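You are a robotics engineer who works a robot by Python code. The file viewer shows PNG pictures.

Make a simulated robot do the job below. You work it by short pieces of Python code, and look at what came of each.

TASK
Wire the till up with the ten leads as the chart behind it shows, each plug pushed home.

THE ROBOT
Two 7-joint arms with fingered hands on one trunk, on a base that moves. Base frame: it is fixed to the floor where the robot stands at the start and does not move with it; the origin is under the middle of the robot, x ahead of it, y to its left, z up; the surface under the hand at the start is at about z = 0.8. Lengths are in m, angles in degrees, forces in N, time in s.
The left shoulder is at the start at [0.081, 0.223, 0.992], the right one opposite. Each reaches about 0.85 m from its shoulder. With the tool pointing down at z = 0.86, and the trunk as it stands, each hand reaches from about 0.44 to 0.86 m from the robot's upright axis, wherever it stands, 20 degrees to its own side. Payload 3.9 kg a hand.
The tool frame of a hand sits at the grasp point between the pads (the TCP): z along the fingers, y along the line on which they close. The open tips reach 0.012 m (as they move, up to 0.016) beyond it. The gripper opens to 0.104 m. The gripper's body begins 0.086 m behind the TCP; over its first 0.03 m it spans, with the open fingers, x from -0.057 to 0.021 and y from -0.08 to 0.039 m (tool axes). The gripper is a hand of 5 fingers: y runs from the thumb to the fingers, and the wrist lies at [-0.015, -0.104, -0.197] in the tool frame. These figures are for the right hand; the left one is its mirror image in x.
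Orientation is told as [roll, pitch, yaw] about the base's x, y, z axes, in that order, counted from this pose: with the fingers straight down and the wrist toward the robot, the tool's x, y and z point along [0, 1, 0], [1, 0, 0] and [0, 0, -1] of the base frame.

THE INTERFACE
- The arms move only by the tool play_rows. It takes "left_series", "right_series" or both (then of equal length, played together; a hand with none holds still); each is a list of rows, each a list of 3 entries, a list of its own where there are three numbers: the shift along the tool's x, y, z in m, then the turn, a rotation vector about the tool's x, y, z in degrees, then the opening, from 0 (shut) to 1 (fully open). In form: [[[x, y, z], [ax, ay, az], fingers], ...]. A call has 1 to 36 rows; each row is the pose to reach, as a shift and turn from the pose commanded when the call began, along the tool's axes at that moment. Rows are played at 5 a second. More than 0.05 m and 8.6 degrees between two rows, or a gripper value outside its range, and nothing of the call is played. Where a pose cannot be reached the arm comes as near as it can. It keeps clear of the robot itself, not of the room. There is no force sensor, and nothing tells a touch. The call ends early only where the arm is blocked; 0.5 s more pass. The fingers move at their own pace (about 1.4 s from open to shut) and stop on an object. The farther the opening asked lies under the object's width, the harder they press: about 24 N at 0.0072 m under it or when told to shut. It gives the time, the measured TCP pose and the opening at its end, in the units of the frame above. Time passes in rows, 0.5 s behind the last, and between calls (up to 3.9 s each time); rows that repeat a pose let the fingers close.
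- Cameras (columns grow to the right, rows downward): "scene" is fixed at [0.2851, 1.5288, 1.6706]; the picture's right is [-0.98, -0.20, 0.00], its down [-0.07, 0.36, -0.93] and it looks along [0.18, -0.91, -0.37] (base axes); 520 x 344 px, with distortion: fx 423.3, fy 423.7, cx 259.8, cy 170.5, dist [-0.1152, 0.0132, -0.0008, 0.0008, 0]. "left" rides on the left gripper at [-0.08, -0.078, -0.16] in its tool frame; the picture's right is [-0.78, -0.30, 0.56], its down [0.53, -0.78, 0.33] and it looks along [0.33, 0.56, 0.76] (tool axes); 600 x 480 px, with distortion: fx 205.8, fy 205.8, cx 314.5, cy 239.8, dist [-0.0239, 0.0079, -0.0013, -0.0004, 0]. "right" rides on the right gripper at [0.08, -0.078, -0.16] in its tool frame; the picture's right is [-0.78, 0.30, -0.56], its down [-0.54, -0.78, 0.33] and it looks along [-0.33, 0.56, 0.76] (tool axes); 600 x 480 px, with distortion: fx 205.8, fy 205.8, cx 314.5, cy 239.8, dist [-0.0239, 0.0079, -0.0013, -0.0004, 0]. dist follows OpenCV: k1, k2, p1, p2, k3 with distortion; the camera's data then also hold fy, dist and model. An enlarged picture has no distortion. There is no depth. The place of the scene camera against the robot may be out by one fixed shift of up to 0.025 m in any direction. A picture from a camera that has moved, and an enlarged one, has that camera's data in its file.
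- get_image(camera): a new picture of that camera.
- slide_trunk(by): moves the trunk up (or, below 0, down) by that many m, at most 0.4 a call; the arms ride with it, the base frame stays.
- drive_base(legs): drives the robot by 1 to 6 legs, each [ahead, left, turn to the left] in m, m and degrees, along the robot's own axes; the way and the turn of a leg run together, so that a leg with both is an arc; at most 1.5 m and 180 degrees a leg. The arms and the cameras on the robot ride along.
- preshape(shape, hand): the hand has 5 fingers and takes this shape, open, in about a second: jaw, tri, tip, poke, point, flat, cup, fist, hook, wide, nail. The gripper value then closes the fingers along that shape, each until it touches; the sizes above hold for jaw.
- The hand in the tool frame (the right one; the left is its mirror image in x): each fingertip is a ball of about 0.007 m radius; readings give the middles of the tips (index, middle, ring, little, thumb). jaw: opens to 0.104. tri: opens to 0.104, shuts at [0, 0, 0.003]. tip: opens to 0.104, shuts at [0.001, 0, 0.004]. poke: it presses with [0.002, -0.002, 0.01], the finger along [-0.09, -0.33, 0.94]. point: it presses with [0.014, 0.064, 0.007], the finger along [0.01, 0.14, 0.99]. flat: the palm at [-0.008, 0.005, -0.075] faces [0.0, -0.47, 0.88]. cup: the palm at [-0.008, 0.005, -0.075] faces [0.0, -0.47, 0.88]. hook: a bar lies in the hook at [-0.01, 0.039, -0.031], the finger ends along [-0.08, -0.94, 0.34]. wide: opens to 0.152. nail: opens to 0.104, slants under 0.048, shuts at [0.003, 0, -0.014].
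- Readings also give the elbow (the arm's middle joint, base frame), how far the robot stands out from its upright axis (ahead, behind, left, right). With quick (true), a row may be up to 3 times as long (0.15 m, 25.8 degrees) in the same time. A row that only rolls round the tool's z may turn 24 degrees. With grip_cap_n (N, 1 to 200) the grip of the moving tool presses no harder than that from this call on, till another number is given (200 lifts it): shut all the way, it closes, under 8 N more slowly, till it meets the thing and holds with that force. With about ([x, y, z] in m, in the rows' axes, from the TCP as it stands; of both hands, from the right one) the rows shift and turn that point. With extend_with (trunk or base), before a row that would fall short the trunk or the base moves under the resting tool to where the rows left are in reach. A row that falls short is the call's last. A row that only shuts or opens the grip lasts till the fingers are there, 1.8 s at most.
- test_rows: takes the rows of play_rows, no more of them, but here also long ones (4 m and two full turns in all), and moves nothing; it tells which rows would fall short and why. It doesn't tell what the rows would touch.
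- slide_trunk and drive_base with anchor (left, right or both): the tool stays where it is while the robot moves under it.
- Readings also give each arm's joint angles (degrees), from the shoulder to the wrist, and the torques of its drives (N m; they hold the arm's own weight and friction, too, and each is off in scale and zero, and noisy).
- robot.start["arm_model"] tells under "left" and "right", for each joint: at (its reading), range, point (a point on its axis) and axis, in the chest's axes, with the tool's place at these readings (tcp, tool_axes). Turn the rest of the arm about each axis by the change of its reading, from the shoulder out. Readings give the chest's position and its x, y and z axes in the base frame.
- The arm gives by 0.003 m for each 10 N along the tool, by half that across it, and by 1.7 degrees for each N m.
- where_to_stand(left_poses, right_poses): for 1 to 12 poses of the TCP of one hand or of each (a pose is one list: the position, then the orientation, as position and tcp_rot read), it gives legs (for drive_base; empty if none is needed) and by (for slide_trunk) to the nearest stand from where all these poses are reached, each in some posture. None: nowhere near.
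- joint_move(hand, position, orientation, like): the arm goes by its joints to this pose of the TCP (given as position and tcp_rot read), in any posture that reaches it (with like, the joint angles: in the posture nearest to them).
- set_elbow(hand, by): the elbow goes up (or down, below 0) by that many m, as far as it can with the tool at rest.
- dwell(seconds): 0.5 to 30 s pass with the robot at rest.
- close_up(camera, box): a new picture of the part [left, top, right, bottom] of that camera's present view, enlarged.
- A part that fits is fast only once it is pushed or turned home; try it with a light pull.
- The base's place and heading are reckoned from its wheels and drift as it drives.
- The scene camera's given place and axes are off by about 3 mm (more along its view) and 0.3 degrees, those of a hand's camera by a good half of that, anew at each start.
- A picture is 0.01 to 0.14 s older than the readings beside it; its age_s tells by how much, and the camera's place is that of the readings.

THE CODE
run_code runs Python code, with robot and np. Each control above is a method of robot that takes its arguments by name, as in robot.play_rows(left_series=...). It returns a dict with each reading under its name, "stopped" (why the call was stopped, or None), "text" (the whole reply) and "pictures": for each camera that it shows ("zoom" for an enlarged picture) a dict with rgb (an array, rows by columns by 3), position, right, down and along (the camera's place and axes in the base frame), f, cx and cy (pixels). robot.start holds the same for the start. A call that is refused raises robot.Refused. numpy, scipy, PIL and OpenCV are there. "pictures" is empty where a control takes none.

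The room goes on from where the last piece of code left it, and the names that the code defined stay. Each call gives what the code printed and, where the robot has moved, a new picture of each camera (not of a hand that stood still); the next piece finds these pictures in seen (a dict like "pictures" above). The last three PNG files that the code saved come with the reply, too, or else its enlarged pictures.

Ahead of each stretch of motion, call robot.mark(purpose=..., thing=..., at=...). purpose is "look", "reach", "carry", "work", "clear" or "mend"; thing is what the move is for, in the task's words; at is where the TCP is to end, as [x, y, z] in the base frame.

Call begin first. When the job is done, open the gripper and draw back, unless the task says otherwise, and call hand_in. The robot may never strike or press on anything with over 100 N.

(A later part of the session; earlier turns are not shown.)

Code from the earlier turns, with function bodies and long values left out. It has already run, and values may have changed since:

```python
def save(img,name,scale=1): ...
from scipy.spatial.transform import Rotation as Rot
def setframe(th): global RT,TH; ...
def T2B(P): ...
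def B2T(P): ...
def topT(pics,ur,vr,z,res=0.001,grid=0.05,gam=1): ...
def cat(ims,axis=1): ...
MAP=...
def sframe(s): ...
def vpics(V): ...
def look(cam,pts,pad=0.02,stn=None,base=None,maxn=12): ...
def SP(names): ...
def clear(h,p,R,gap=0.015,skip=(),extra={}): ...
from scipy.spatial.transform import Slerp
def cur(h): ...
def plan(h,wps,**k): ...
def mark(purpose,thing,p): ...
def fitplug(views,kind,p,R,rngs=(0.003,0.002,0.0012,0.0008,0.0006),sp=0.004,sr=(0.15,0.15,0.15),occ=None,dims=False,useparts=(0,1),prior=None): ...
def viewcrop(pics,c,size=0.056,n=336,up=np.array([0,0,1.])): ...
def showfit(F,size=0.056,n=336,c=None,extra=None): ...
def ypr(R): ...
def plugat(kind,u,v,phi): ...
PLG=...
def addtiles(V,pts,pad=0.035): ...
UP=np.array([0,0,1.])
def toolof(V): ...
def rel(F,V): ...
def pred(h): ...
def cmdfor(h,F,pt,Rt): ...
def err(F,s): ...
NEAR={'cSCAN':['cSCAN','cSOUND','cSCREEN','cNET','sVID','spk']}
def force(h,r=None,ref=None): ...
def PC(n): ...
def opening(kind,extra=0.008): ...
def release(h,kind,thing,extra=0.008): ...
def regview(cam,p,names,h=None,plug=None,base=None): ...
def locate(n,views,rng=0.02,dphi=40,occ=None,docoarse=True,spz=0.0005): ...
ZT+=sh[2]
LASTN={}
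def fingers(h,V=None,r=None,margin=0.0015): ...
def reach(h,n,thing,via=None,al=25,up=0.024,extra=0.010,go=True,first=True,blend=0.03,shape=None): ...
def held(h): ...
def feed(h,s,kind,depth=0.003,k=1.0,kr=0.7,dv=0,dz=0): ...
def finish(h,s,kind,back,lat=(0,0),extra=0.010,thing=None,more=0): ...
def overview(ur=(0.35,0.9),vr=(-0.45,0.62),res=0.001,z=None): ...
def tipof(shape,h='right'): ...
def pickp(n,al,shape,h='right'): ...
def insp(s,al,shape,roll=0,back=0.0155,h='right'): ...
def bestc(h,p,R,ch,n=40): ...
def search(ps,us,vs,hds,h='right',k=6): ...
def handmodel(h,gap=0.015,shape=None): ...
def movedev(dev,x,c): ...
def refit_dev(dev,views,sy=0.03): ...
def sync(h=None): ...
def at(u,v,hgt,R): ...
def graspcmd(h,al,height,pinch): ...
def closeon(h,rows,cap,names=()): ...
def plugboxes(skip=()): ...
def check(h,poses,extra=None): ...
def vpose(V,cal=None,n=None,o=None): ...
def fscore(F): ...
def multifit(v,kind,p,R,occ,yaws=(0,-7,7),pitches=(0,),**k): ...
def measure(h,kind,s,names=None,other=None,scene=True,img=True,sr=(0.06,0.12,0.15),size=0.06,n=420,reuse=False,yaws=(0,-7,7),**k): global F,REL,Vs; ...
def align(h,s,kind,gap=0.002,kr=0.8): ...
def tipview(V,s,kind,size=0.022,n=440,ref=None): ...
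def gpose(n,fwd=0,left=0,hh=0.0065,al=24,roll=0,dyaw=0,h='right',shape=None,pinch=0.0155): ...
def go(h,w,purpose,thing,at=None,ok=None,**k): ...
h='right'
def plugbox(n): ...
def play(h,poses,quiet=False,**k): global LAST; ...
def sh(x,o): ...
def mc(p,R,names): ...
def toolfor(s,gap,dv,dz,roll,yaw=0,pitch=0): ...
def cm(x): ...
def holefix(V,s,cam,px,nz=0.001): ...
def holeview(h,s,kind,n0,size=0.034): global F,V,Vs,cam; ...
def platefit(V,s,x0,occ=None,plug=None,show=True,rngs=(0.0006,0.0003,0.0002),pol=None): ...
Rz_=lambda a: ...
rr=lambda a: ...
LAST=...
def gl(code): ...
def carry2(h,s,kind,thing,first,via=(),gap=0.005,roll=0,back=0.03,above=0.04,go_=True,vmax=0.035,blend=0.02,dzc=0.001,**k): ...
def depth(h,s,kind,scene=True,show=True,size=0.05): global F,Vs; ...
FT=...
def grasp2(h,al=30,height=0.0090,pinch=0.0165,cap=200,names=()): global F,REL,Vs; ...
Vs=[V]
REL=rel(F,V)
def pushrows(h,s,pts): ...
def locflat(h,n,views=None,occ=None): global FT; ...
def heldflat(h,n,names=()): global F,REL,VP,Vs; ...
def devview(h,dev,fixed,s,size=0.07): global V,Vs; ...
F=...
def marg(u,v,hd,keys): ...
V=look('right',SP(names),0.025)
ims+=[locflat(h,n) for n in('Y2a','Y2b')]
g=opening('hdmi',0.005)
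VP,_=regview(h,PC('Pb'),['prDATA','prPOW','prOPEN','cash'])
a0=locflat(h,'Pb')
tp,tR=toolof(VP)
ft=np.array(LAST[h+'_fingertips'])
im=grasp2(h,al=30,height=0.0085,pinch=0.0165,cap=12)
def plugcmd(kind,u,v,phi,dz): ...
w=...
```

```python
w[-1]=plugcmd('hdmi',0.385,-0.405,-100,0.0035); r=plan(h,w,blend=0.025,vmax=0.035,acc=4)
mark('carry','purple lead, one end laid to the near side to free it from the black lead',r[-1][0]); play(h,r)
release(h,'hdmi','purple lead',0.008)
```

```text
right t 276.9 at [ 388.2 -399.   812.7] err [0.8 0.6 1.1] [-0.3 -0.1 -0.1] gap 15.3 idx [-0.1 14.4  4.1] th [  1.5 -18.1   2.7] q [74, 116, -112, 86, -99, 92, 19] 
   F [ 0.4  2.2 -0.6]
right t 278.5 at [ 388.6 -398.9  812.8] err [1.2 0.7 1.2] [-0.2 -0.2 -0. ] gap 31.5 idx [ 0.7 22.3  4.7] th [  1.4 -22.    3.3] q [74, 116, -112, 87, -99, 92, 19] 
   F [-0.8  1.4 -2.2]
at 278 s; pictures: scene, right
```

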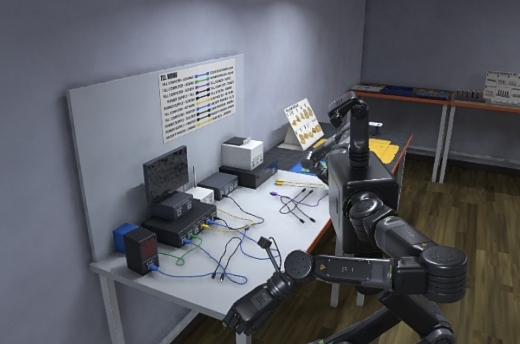

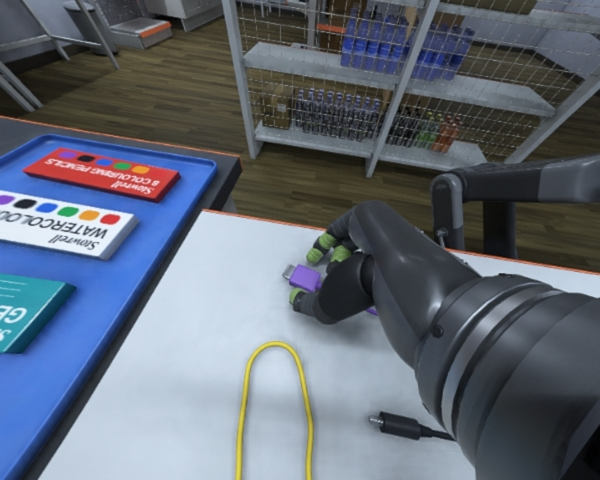

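```python
W=look('scene',PC('Pa'),0.04); G=locate('Pa',[vpics(W)],rng=0.012,dphi=15)
cp,cR=cur(h); pg,Rg=gpose('Pa',al=30); sl=Slerp([0,1],Rot.from_matrix([cR,Rg]))
r=reach(h,'Pa','other plug of the purple lead',via=[(T2B([0.5,-0.32,0.875]),sl(0.5).as_matrix(),None)],al=30,up=0.024,extra=0.008); print(r is True)
```

```text
Pa score 0.84 centre [ 649.1 -208.2  805.4] ypr [-13.3   3.4   0.8] [(136, 0.09)]
16 rows; min clear ((25.9, 'table', 'thumb'), 15) end (25.9, 'table', 'thumb') | every row is in reach
right t 282.2 at [ 644.2 -207.   836.1] err [-0.3  0.1  0.7] [ 0.   0.2 -0.1] gap 31.1 idx [ 0.7 22.3  4.7] th [ -0.1 -22.    3.1] q [63, 104, -90, 116, -140, 82, -10] 
   F [-3.2  2.5  1.7]
True
at 282 s; pictures: scene, right, 1239_zoom.png
```

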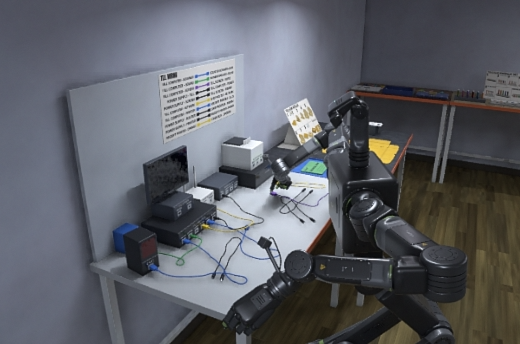

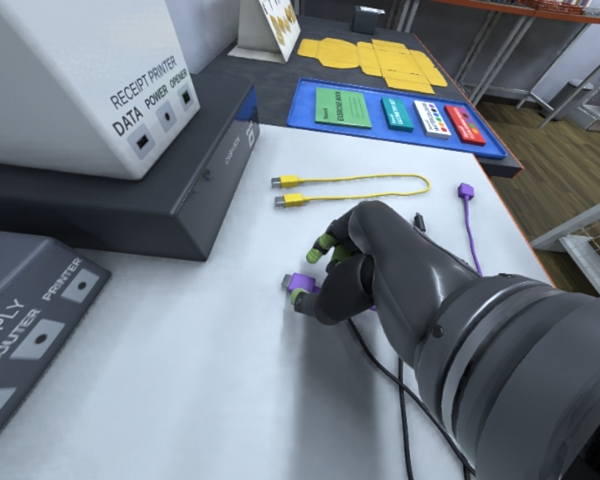

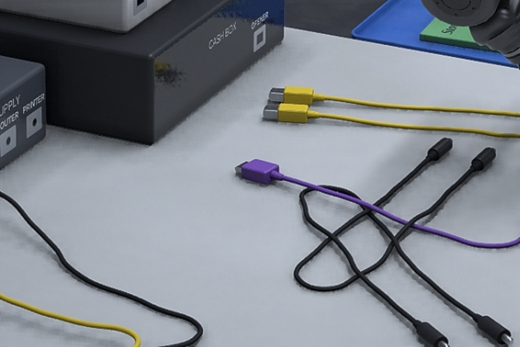

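```python
def prevflat(h,n,names):
    global VP
    LASTN.pop(h,None); VP,_=regview(h,PC(n),list(names)); addtiles(VP,np.array([PC(n)]),0.034); print(list(VP['obs']),(B2T(VP['n'][:3])*1000).round(1))
    im=locflat(h,n); tp,tR=toolof(VP); ft=np.array(LAST[h+'_fingertips']); print([(FT['R'].T@(tp+tR@f_-FT['p'])*1000).round(1).tolist() for f_ in ft[[0,4]]]); return im
save(prevflat(h,'Pa',['prDATA','prPOW','prOPEN','cash','pPRN','pROUTER']),'a.png')
VO,ov=overview(); save(ov,'b.png')
```

```text
['prDATA', 'prPOW', 'prOPEN', 'cash', 'pPRN', 'pROUTER'] [1.6 0.1 1.4]
hdmi [ 661.8 -211.2  804.6] ypr [-11.5   0.3   0.1] sd [0.03 0.1  0.24] [0.2 0.2 0.1] [(196, 0.05)] [25.6 20.4 11.6  9.  14.3  4.2]
[[-15.9, -21.7, 27.9], [-16.0, 22.6, 28.8]]
at 282 s; pictures: a.png, b.png
```

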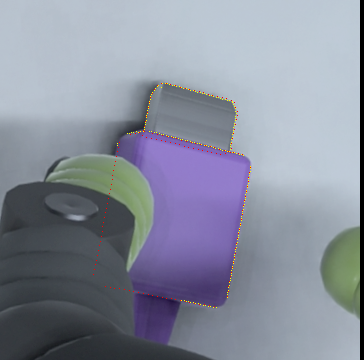

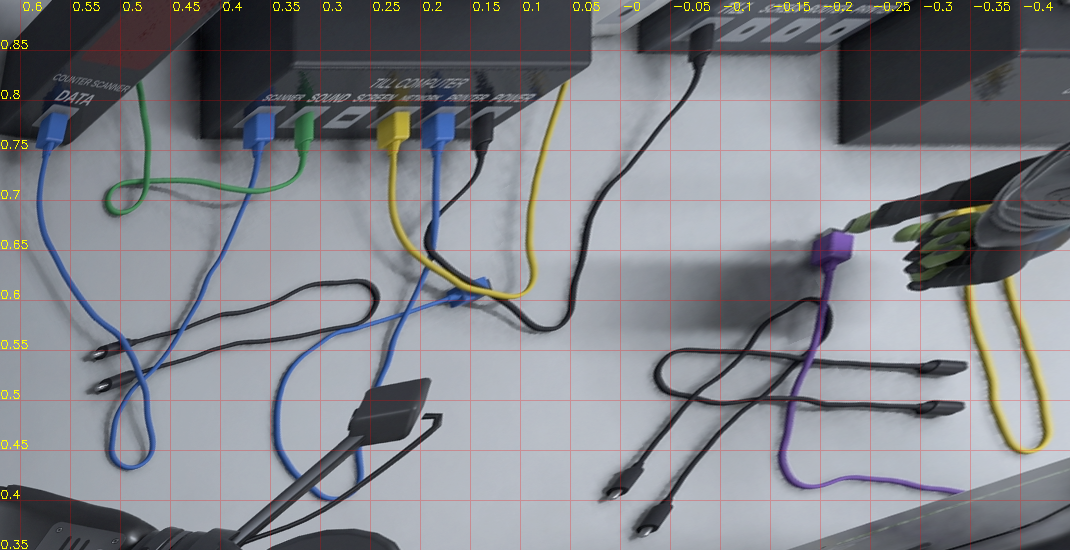

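```python
im=grasp2(h,al=30,height=0.0098,pinch=0.0195,cap=14); save(im,'a.png'); print(held(h),REL[0])
if held(h):
    w=[plugcmd('hdmi',0.66,-0.208,-10,0.025),plugcmd('hdmi',0.755,-0.16,0,0.085),plugcmd('hdmi',0.86,-0.11,5,0.17),plugcmd('hdmi',0.885,-0.09,5,0.31)]
    r=plan(h,w,blend=0.03,vmax=0.03,acc=4); t=check(h,r)
```

```text
move [ -3.8   0.2 -23.9]
4 rows; min clear ((2.0, 'table', 'thumb'), 3) end (2.0, 'table', 'thumb') | every row is in reach
right t 284.8 at [ 641.1 -206.3  812.6] err [0.4 0.7 1.1] [-0.4  0.1 -0.1] gap 19.7 idx [-0.2 14.9  3.5] th [ -0.2 -15.6   2. ] q [60, 103, -93, 115, -144, 79, -7] 
   F [-3.9  2.8  3. ]
  dF [-0.5  0.3  1.1]
hdmi [ 662.4 -212.5  806.4] ypr [-12.3   4.2   0.4] sd [0.03 0.15 0.3 ] [0.5 0.4 0.2] [(178, 0.05)] [25.6 20.4 11.6  9.  14.3  4.2]
  in hand [14.6  0.5 16.5] tool z 813.3
True [0.01456957 0.00052469 0.0164583 ]
19 rows; min clear ((32.3, 'table', 'thumb'), 2) end (87.4, 'panel', 'index') | every row is in reach
at 285 s; pictures: scene, right, a.png
```

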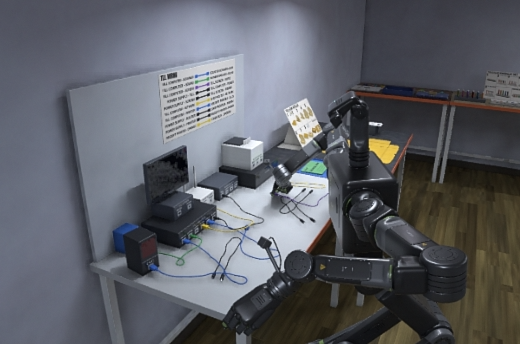

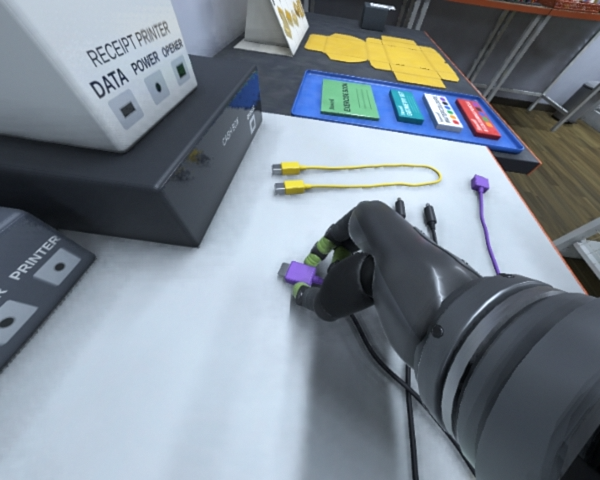

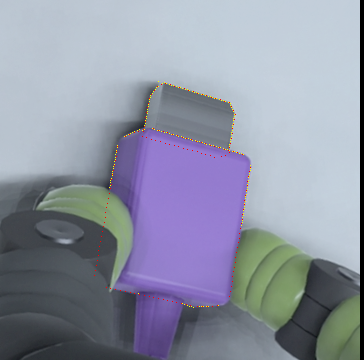

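```python
w=[plugcmd('hdmi',0.66,-0.208,-10,0.025),plugcmd('hdmi',0.755,-0.16,0,0.085),plugcmd('hdmi',0.87,-0.11,5,0.16)]
r=go(h,w,'work','purple lead, drawn out of the pile',blend=0.03,vmax=0.03,acc=4)
def pileview(ur=(0.36,0.76),vr=(-0.42,0.08),res=0.0005):
    pts=T2B([[u,v,0.805] for u in np.arange(ur[0]+0.05,ur[1],0.1) for v in np.arange(vr[0]+0.05,vr[1],0.1)])
    W=look('scene',pts,0.07,maxn=8); return W,topT(vpics(W),ur,vr,ZT+0.004,res=res,gam=0.8)
W,im=pileview(); save(im,'a.png')
```

```text
14 rows; min clear ((32.4, 'table', 'thumb'), 2) end (86.3, 'psu', 'thumb') | every row is in reach
right t 288.6 at [ 859.6 -107.5  968.2] err [-0.5  2.5  0.1] [-0.1  0.2  0.1] gap 20.1 idx [-0.2 14.9  3.5] th [ -0.2 -15.6   2. ] q [76, 80, -69, 88, -142, 86, -49] 
   F [-7.   2.5  2.6]
at 289 s; pictures: scene, right, a.png
```

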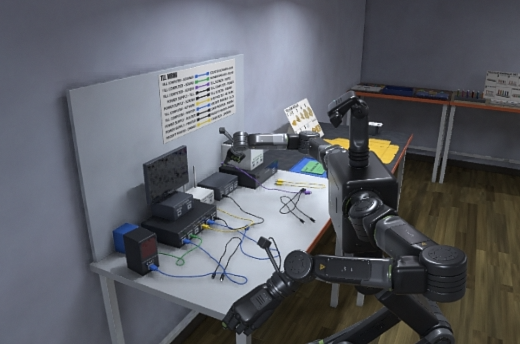

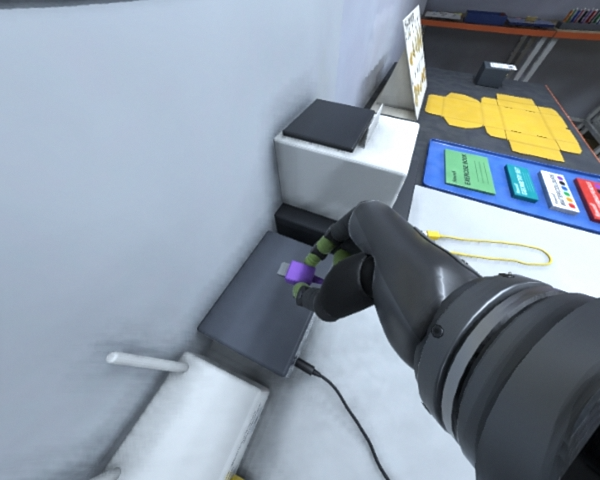

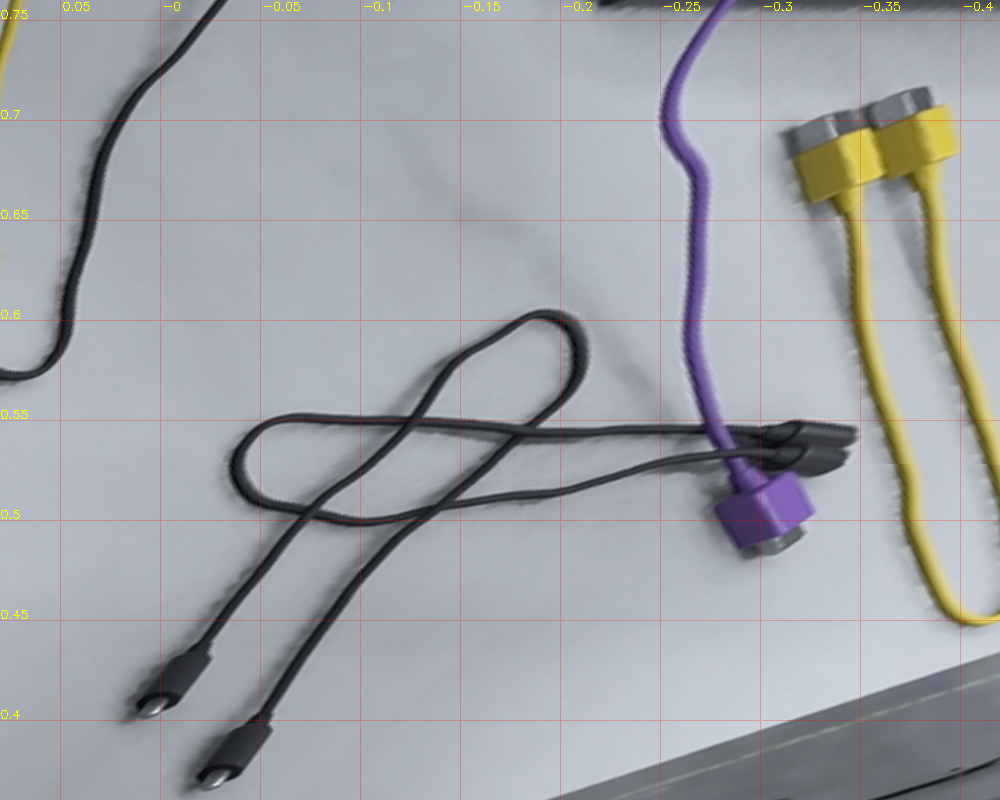

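```python
W=look('scene',T2B([0.525,-0.29,0.806]),0.04); save(viewcrop(vpics(W),T2B([0.525,-0.285,0.806]),0.1,800)[0],'a.png')
VL_=look('left',T2B([0.525,-0.29,0.806]),0.04); print(len(VL_['pics'])); save(VL_['pics'][-1]['rgb'],'b.png')
```

```text
1
at 289 s; pictures: a.png, b.png
```

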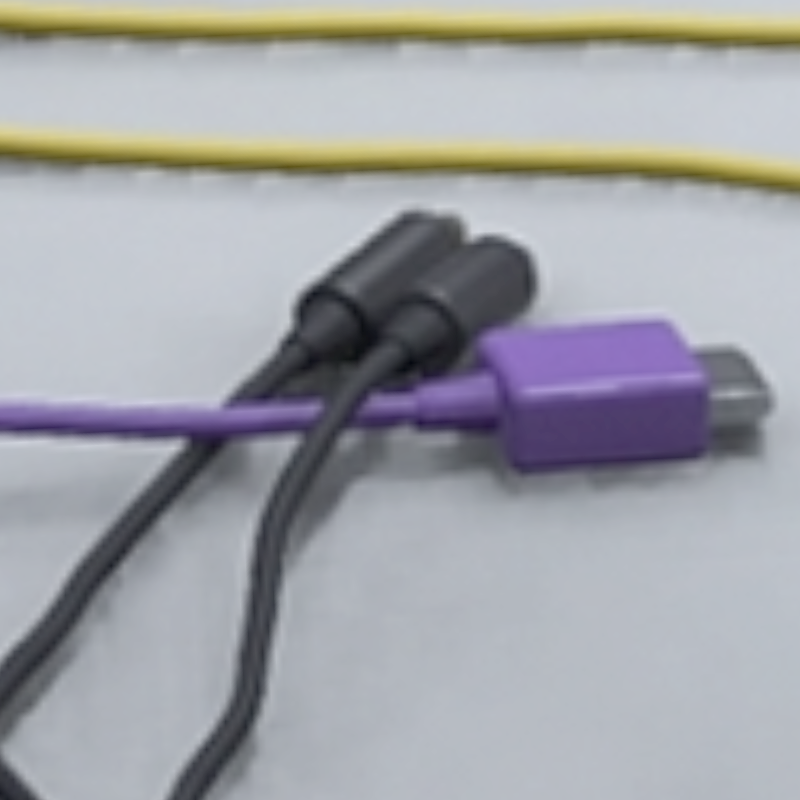

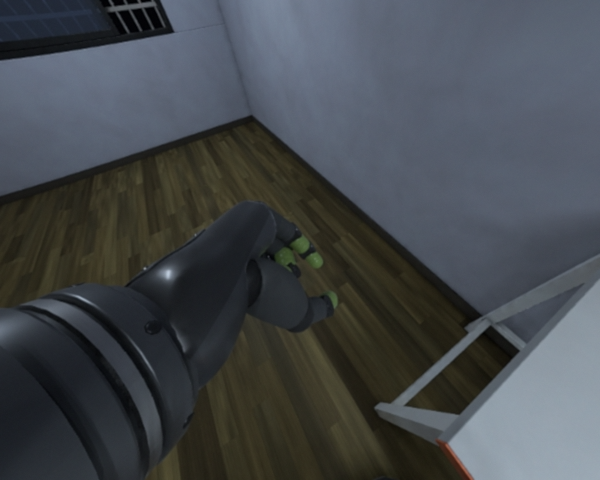

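```python
r=go(h,[plugcmd('hdmi',0.895,-0.10,5,0.29)],'work','purple lead, drawn out of the pile',vmax=0.022,acc=3)
```

```text
21 rows; min clear ((-38.7, 'panel', 'cam'), 20) end (-38.7, 'panel', 'cam') | right hand would fall short: row 16, 17, 18, 19, 20, 21 (row 16: joint 4 at its end (1 is at the shoulder); short by 0.024 m and 1.0 degrees; no clear posture reaches the last pose from here; it does with the base 0.1 m ahead and 0.0 to the left and the trunk moved by 0.15; with extend_with the robot looks for a place from which the rows are in reach)
at 289 s; pictures: scene
```

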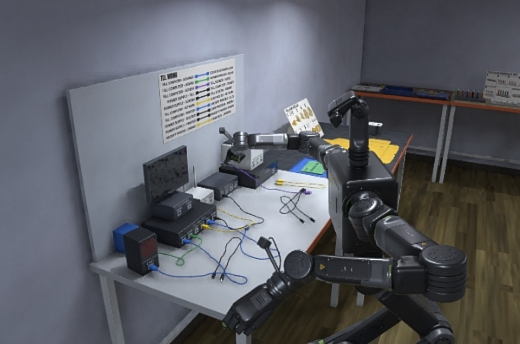

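```python
W,im=pileview(); save(im,'a.png'); save(viewcrop(vpics(W),T2B([0.58,-0.24,0.806]),0.2,800)[0],'b.png')
```

```text
at 289 s; pictures: a.png, b.png
```

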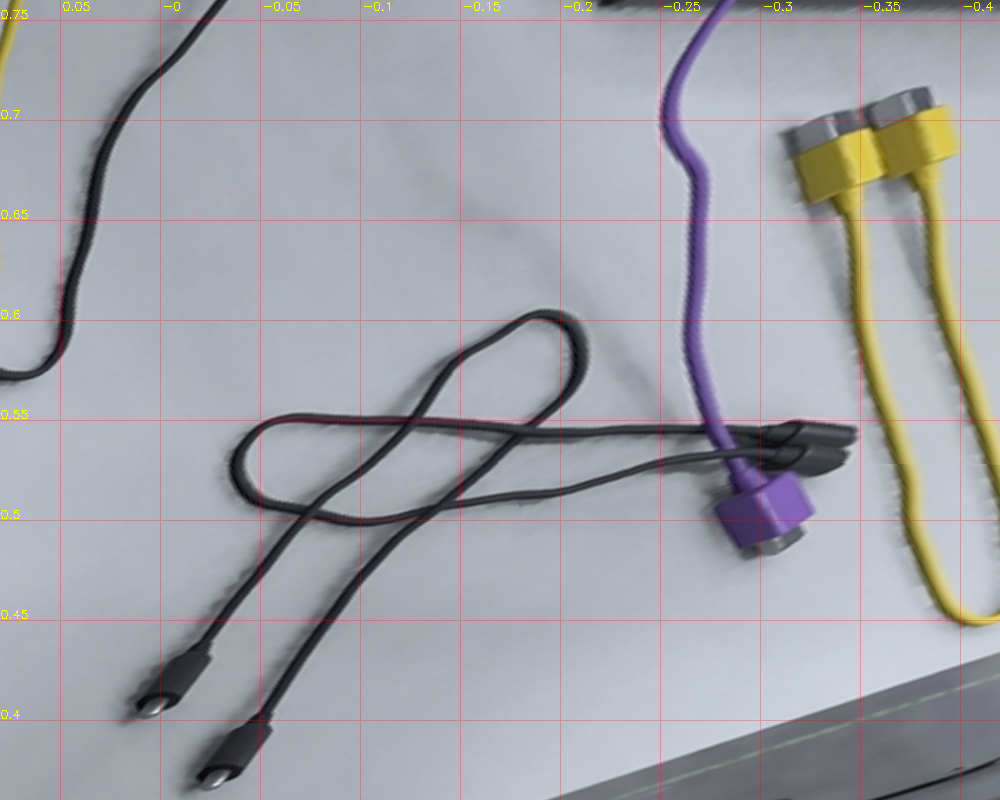

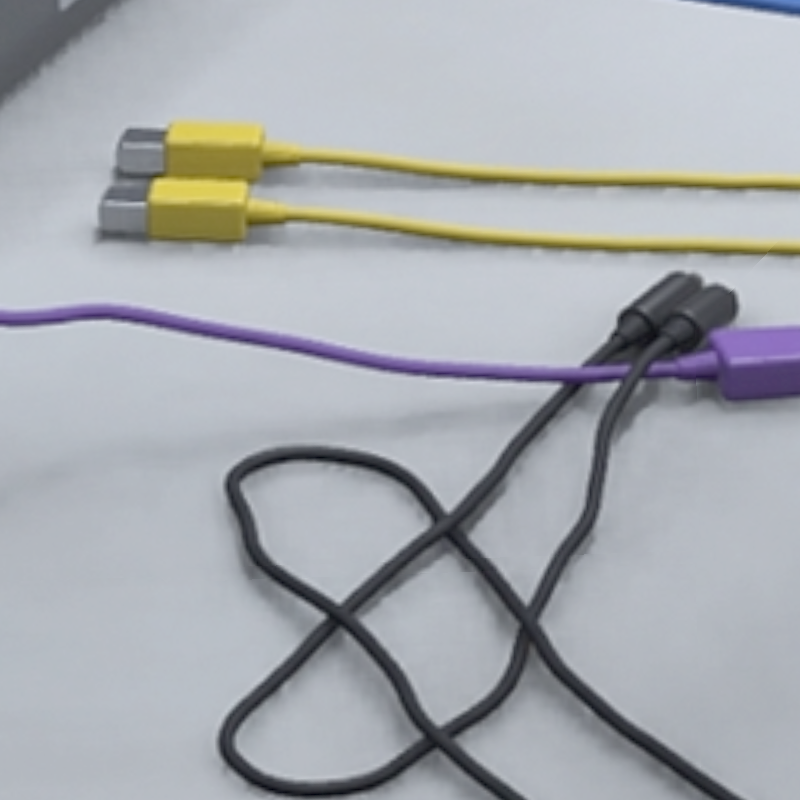

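```python
def refreshF(h):
    global F
    p_,R_=pred(h); F={**F,'p':p_,'R':R_}
def go(h,w,purpose,thing,at=None,minc=-2.5,**k):
    kk={x:k.pop(x) for x in list(k) if x in('grip_cap_n',)}
    poses=plan(h,w,**k); t=check(h,poses); ex_=plugboxes(); m=min(clear(h,p,R,g*0.104 if g>0.05 else 0.012,extra=ex_)[0][0] for p,R,g in poses)
    if 'every row' in t['text'] and m>minc: mark(purpose,thing,poses[-1][0] if at is None else at); play(h,poses,**kk); return True
    print('NOT PLAYED',m); return poses
refreshF(h); print(B2T(F['p']))
r=go(h,[plugcmd('hdmi',0.895,-0.10,5,0.29)],'work','purple lead, drawn out of the pile',vmax=0.022,acc=3)
```

```text
[ 0.88084007 -0.10586686  0.96278176]
9 rows; min clear ((75.6, 'panel', 'index'), 8) end (75.6, 'panel', 'index') | every row is in reach
right t 290.8 at [ 887.2 -102.7 1100. ] err [0.3 0.2 0.1] [-0.1  0.3  0.1] gap 20.4 idx [-0.2 14.9  3.5] th [  0.2 -16.1   1.3] q [95, 71, -66, 76, -145, 97, -67] 
   F [-6.6  2.3  2.8]
at 291 s; pictures: scene, right
```

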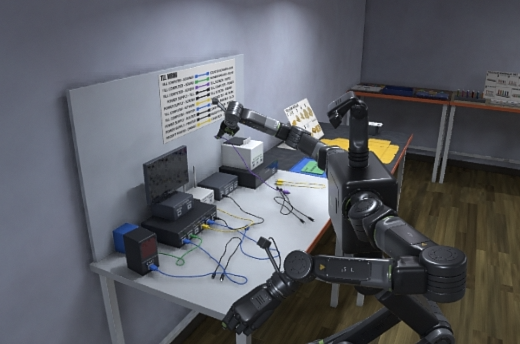

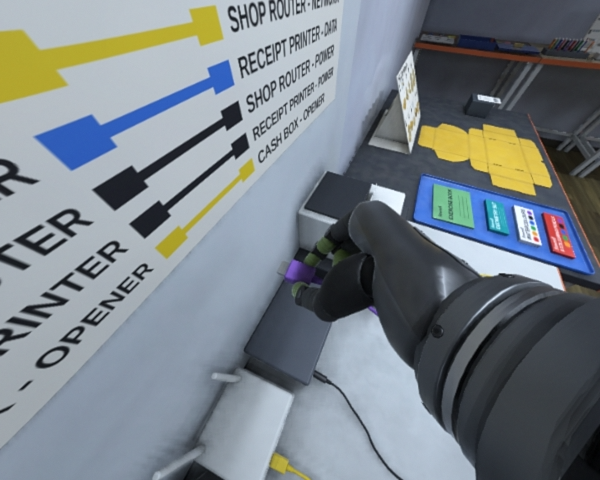

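```python
W,im=pileview(); save(im,'a.png'); save(viewcrop(vpics(W),T2B([0.58,-0.24,0.806]),0.2,800)[0],'b.png')
```

```text
at 293 s; pictures: a.png, b.png
```

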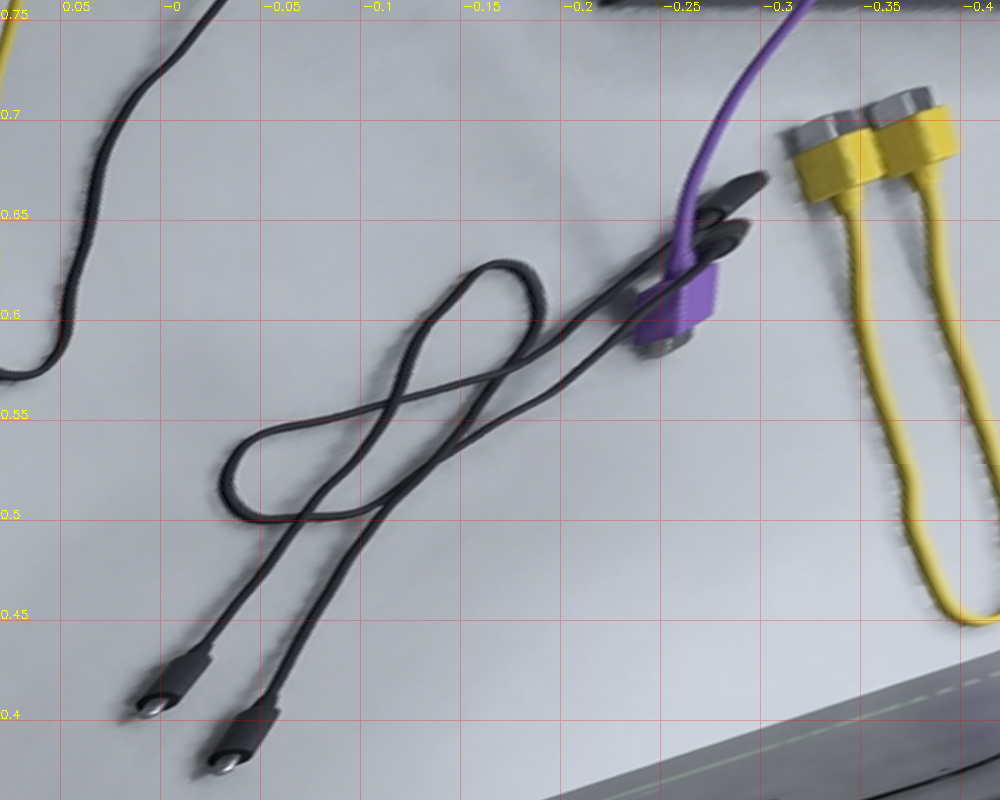

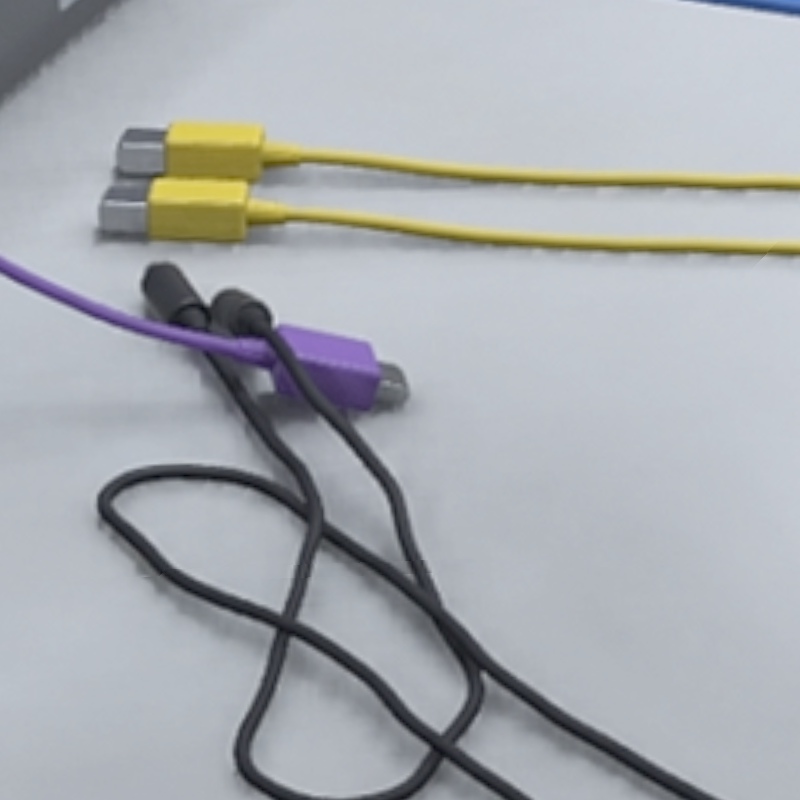

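```python
refreshF(h)
r=carry2(h,'cSCREEN','hdmi','purple lead to the computer SCREEN socket',[],via=[(0.80,-0.01,1.07,0.1),(0.735,0.11,0.995,0.4),(0.69,0.22,0.91,0.8)],above=0.04,vmax=0.028,blend=0.03); print(r is True)
```

```text
26 rows; min clear ((13.2, 'plug_cNET', 'index'), 25) end (13.2, 'plug_cNET', 'index') | every row is in reach
right t 299.1 at [727.4 298.8 830.7] err [-0.1 -0.1  1.8] [-0.2  0.1  0.2] gap 20.3 idx [-0.2 15.9  2.7] th [ -0.2 -16.6   1.8] q [99, 19, -124, 84, -110, 100, 15] 
   F [-2.8  0.7  1.4]
True
at 299 s; pictures: scene, right
```

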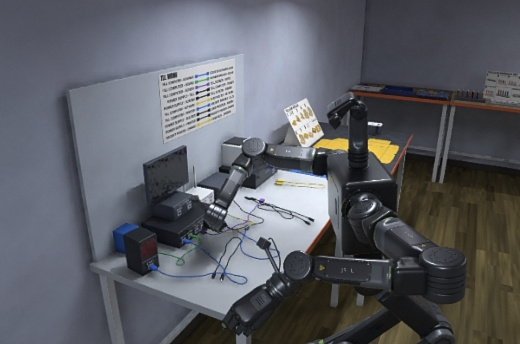

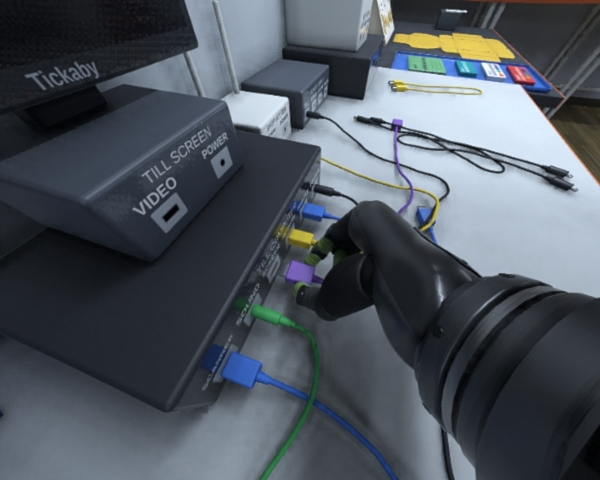

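```python
VO,ov=overview(); save(ov,'b.png')
e=measure(h,'hdmi','cSCREEN',names=['cSCREEN','sVID','sPOW'],sr=(0.05,0.12,0.15))
```

```text
own ['cSCREEN', 'sVID', 'sPOW'] [-0.2, 0.6, 1.0] [-0.03, 0.03, 0.04] (192, 0.015)
  vs cSCREEN tip [-6.25  0.9   7.18] face -15.1 ypr [ 3.8 -9.4  6.2] sd [0.07 0.21 0.42] [1.4 0.6 0.3] [(193, 0.1)]
  scene [-0.3, -0.0, 0.0] (55, 0.025)
  vs cSCREEN tip [-5.78 -0.58  3.48] face -14.7 ypr [ 2.3 -4.6  0.8] sd [0.03 0.08 0.13] [0.9 0.4 0.2] [(199, 0.08), (100, 0.13)]
  in hand [15.8  0.5 16.2] actual-cmd [-1.3 -0.8  0.9]
at 300 s; pictures: b.png, a.png
```

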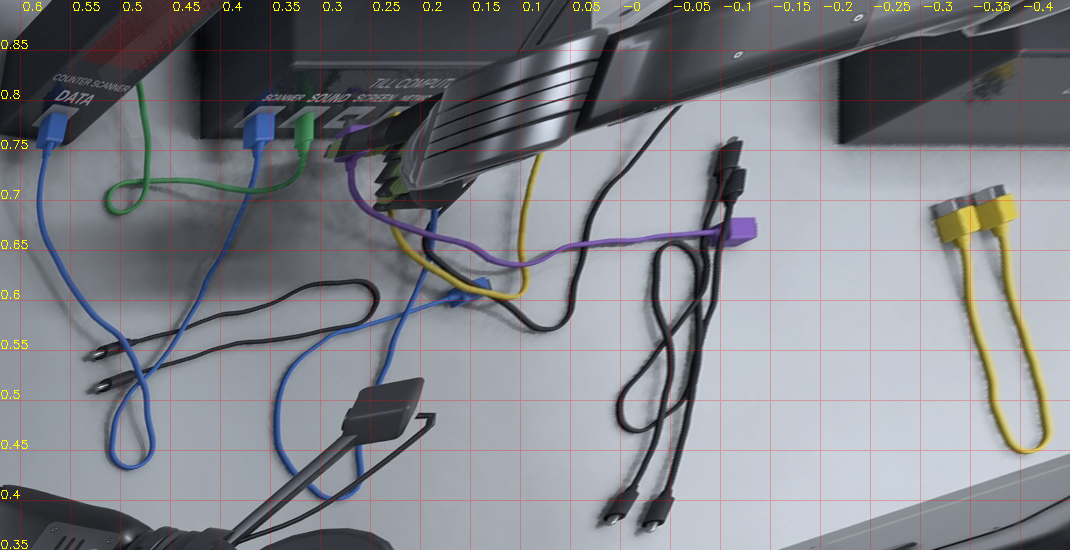

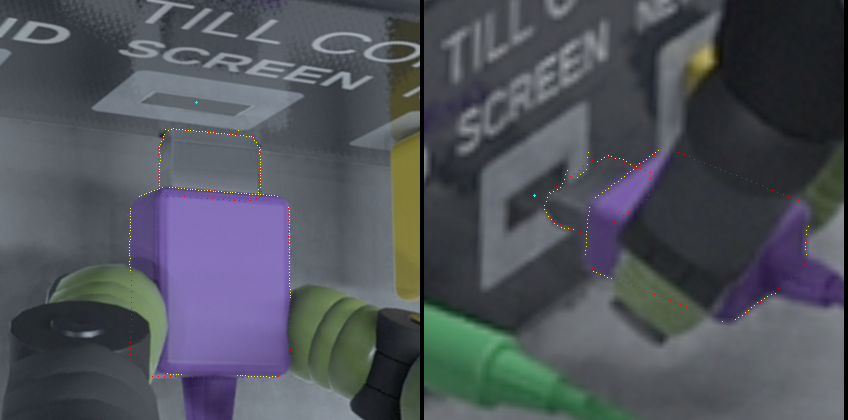

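```python
def refit2(h,s,kind,starts,sr=(0.05,0.1,0.15)):
    global F,REL
    c,Rs=sframe(s); V=Vs[0]; b=None; e0=Rs.T@(F['p']-c)
    for dz,pit in starts:
        Rp=Rs@Rot.from_euler('ZYX',[ypr(F['R'])[0]-MAP[s][3],pit,0],degrees=True).as_matrix(); C=vpose(V)[0]; p_=F['p']+(F['p']-C)*(c[2]+dz*1e-3-F['p'][2])/(F['p'][2]-C[2])
        G=fitplug([vpics(v) for v in Vs],kind,p_,Rp,occ=fingers(h,V,margin=0.0005),sr=sr,sp=0.003,rngs=(0.0012,0.0008,0.0005)); err(G,s)
        sc=sum(x[0]/(0.03+x[1]) for x in G['st'])
        if b is None or sc>b[0]: b=(sc,G)
    F=b[1]; REL=rel(F,V); e=err(F,s); save(showfit(F,0.05,560,c=F['p']-F['R'][:,0]*0.004,extra=SP([s])),'a.png')
refit2(h,'cSCREEN','hdmi',[(1,0),(2,-3),(3,0),(1,-4)])
```

```text
vs cSCREEN tip [-5.78 -0.6   3.43] face -14.7 ypr [ 2.3 -4.5  0.8] sd [0.03 0.08 0.13] [0.9 0.3 0.2] [(198, 0.08), (102, 0.14)]
  vs cSCREEN tip [-5.78 -0.6   3.44] face -14.7 ypr [ 2.3 -4.5  0.8] sd [0.03 0.08 0.13] [0.9 0.3 0.2] [(198, 0.08), (102, 0.13)]
  vs cSCREEN tip [-5.78 -0.6   3.44] face -14.7 ypr [ 2.3 -4.5  0.8] sd [0.03 0.08 0.13] [0.9 0.3 0.2] [(198, 0.08), (102, 0.13)]
  vs cSCREEN tip [-5.78 -0.6   3.43] face -14.7 ypr [ 2.3 -4.5  0.8] sd [0.03 0.08 0.13] [0.9 0.3 0.2] [(198, 0.08), (102, 0.14)]
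  vs cSCREEN tip [-5.78 -0.6   3.44] face -14.7 ypr [ 2.3 -4.5  0.8] sd [0.03 0.08 0.13] [0.9 0.3 0.2] [(198, 0.08), (102, 0.13)]
at 300 s; pictures: a.png
```

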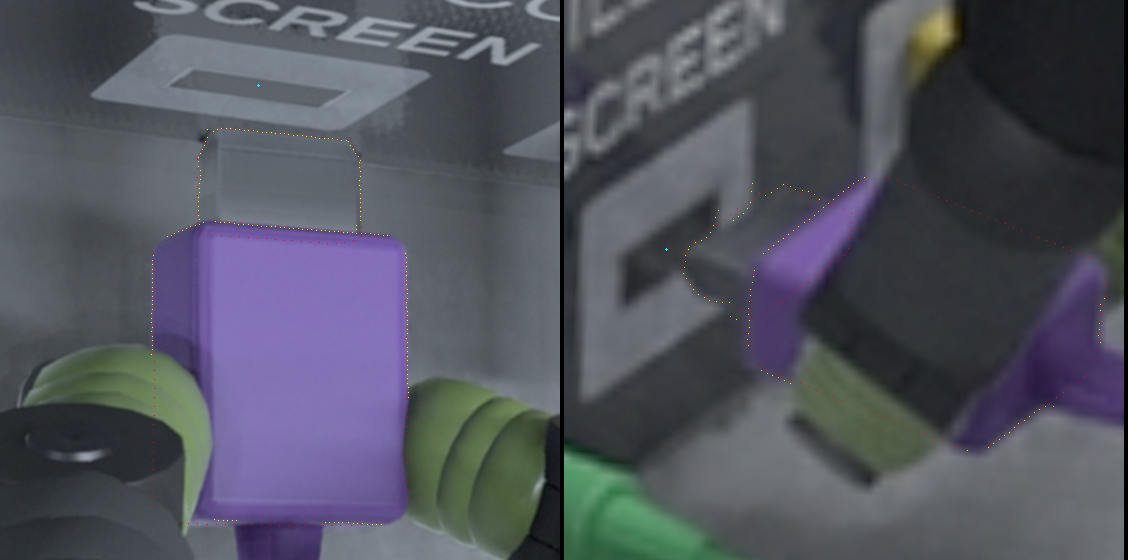

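```python
mark('work','purple plug into the computer SCREEN socket',cur(h)[0]+RT[:,0]*0.015); play(h,align(h,'cSCREEN','hdmi',gap=0.0025))
```

```text
right t 301.0 at [731.2 299.9 828.2] err [ 0.2 -0.6  0.8] [-0.4  0.  -0.2] gap 20.8 idx [-0.2 15.9  2.7] th [  1.5 -15.6   2. ] q [98, 18, -122, 79, -107, 100, 11] 
   F [-2.2  1.1  1.6]
at 301 s; pictures: scene, right
```

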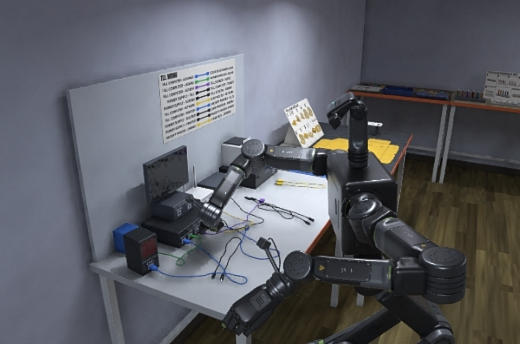

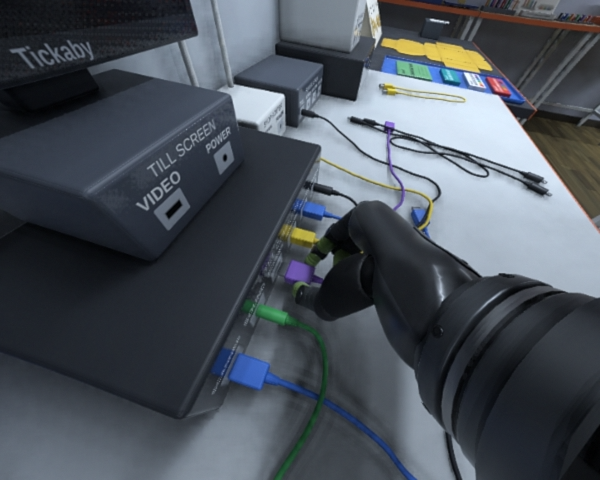

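```python
e=measure(h,'hdmi','cSCREEN',names=['cSCREEN','sVID','sPOW'],sr=(0.04,0.08,0.1),yaws=(0,))
```

```text
own ['sVID', 'sPOW'] [-1.0, 0.6, 1.1] [0.06, 0.07, 0.12] (178, 0.01)
  vs cSCREEN tip [-2.2  -0.22  0.3 ] face -11.2 ypr [ 0.2 -0.3  1.6] sd [0.05 0.29 0.53] [1.3 0.4 0.3] [(177, 0.06)]
  scene [-0.4, 0.0, 0.0] (53, 0.026)
  vs cSCREEN tip [-2.08 -0.47 -0.25] face -11.1 ypr [-0.  -0.1  0.2] sd [0.03 0.08 0.12] [0.8 0.3 0.2] [(189, 0.07), (97, 0.19)]
  in hand [15.6  0.6 16.4] actual-cmd [-0.9 -0.9  1. ]
at 301 s; pictures: a.png
```

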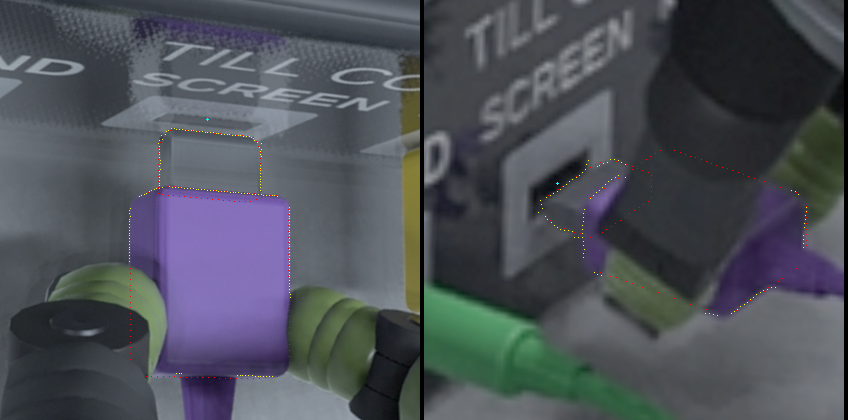

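```python
RFREE=LAST; rows=feed(h,'cSCREEN','hdmi',depth=0.0035,k=1.0,kr=0.0); p_,R_,_=rows[-1]; c,Rs=sframe('cSCREEN')
rows+=[(p_+Rs@np.array(x)*1e-3,R_,0) for x in([2.5,0.6,0],[5,1.3,0],[7.5,2.0,0])]
play(h,rows,grip_cap_n=200); print(force(h,LAST,RFREE)[0]); NEAR['cSCREEN']=['cSCREEN','sVID','sPOW']; depth(h,'cSCREEN','hdmi',size=0.06)
```

```text
right t 302.7 at [739.7 300.1 828.3] err [-4.4 -2.8  0.7] [-0.5  0.  -0.1] gap 18.0 idx [ 1.7 15.9  3.4] th [ -2.2 -12.8   2. ] q [98, 17, -123, 76, -107, 100, 9] 
   F [7.2 4.1 0.5]
[ 9.4  3.  -1. ]
  reg ['sVID', 'sPOW'] [-0.2  0.4  0.9]
  vs cSCREEN tip [4.28 0.51 0.54] face -4.7 ypr [ 3.9 -2.3 -1.5] sd [0.04 0.11 0.19] [1.3 0.6 0.3] [(111, 0.03), (59, 0.1)]
  in hand [14.2  0.6 14.5]
at 303 s; pictures: scene, right, a.png
```

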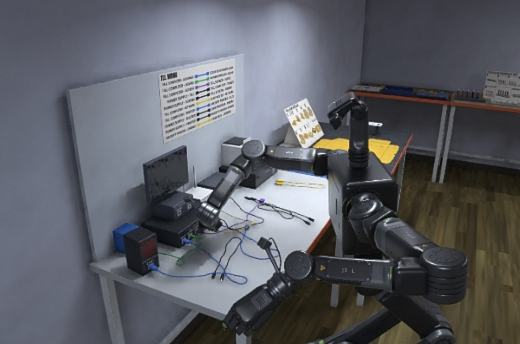

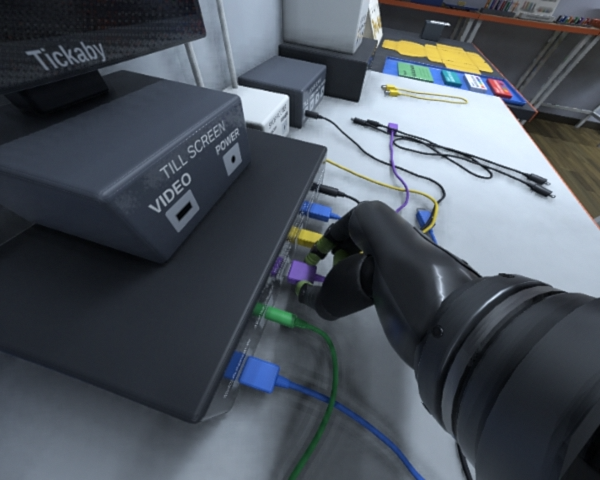

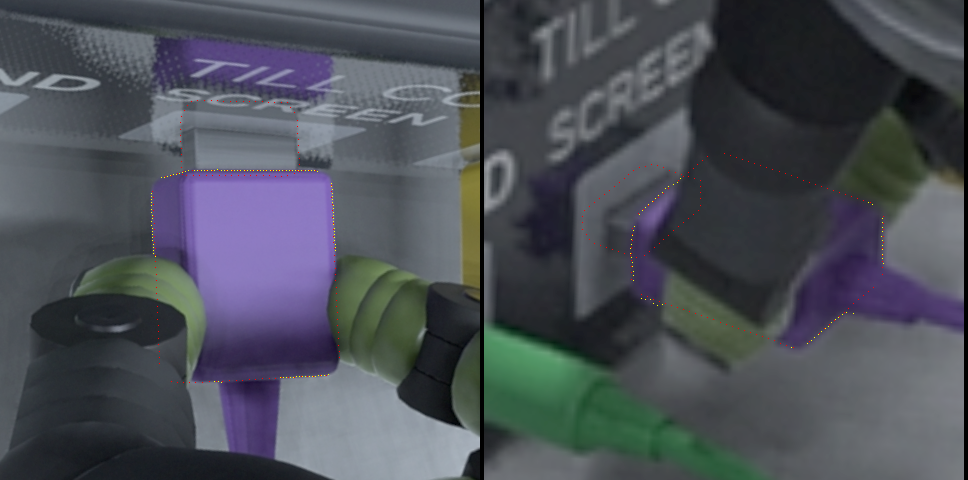

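```python
play(h,pushrows(h,'cSCREEN',[[1,1.8,0.5],[3,2.8,0.7],[5.2,3.4,0.7],[7.4,3.9,0.7],[9.5,4.3,0.7]])); print(force(h,LAST,RFREE)[0]); depth(h,'cSCREEN','hdmi',size=0.06)
```

```text
right t 304.0 at [744.7 304.5 828.4] err [-8.9 -2.8  0.1] [-0.6  0.4 -0.6] gap 16.2 idx [-0.5 16.4  3.8] th [ -1.  -12.1   1. ] q [98, 16, -122, 73, -107, 100, 7] 
   F [13.7  8.7  0.5]
[15.8  7.6 -1. ]
  reg ['sVID', 'sPOW'] [-0.4  0.8  0.2]
  vs cSCREEN tip [8.91 0.82 1.26] face -0.1 ypr [ 0.3 -1.2 -0.4] sd [0.05 0.12 0.24] [1.3 0.7 0.3] [(106, 0.05), (56, 0.17)]
  in hand [13.1  3.  14.7]
at 304 s; pictures: scene, right, a.png
```

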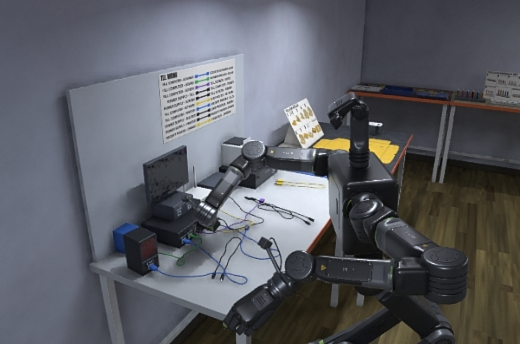

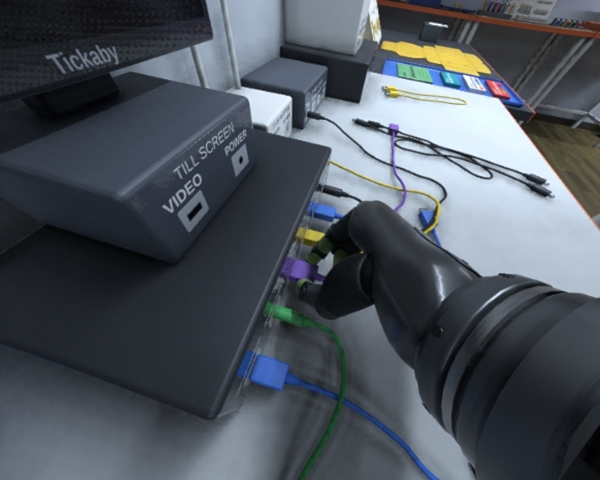

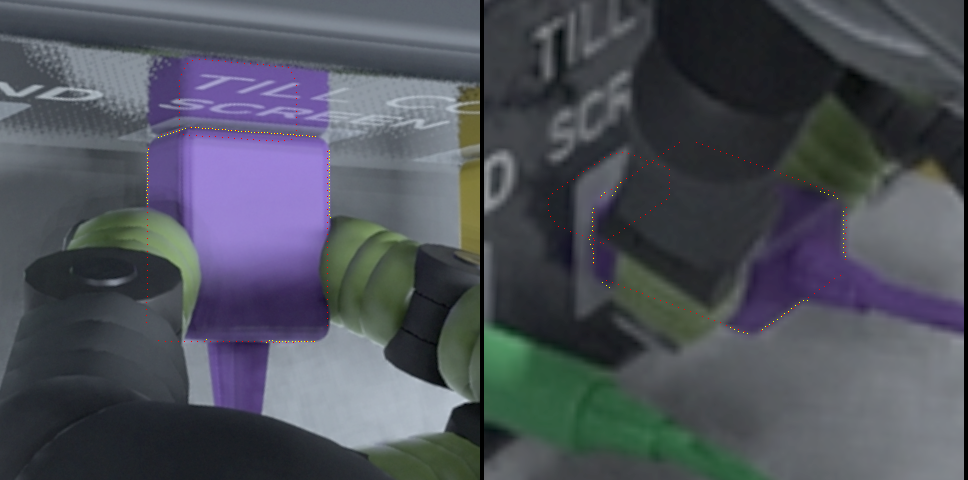

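```python
finish(h,'cSCREEN','hdmi',back=13.5,lat=(-5,0),extra=0.007,thing='the computer SCREEN socket',more=1.5)
depth(h,'cSCREEN','hdmi',size=0.06)
V=Vs[0]; addtiles(V,T2B([[u,v,0.805] for u in(0.4,0.5,0.6,0.68,0.75) for v in(-0.02,-0.1)]),0.05)
W=look('scene',T2B([[0.69,-0.1,0.806],[0.58,-0.05,0.806],[0.45,-0.03,0.806]]),0.07)
save(cat([viewcrop(vpics(V),T2B([0.68,-0.09,0.806]),0.18,700)[0],viewcrop(vpics(W),T2B([0.68,-0.09,0.806]),0.18,700)[0]]),'b.png')
save(cat([topT(vpics(V),(0.36,0.78),(-0.16,0.06),ZT+0.004,res=0.0004,gam=0.8),topT(vpics(W),(0.36,0.78),(-0.16,0.06),ZT+0.004,res=0.0004,gam=0.8)]),'c.png')
```

```text
right t 305.5 at [743.5 303.3 829.3] err [3.4 1.1 1. ] [-0.1 -0.2 -0.1] gap 16.9 idx [ 0.1 15.7  3.8] th [ -0.1 -12.9   2.4] q [98, 18, -122, 76, -108, 100, 9] 
   F [-8.4  0.5  1.8]
right t 306.9 at [740.  302.5 828.9] err [-0.1  0.2  0.6] [-0.1  0.  -0. ] gap 27.2 idx [-0.2 21.7  4. ] th [  0.2 -21.4   2.8] q [98, 18, -122, 77, -107, 100, 9] 
   F [-2.2  0.4  1.4]
  pull was [-6.2  0.   0.4] push was [15.8  8.3 -0.8]
  reg ['sVID', 'sPOW'] [-0.4  0.4  0.7]
  vs cSCREEN tip [7.36 1.21 1.93] face -1.6 ypr [-0.5 -0.3 -1.3] sd [0.12 0.17 0.31] [1.8 1.  0.5] [(157, 0.08), (51, 0.39)]
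  in hand [17.6  1.2 15.1]
at 307 s; pictures: scene, right, a.png, b.png, c.png
```

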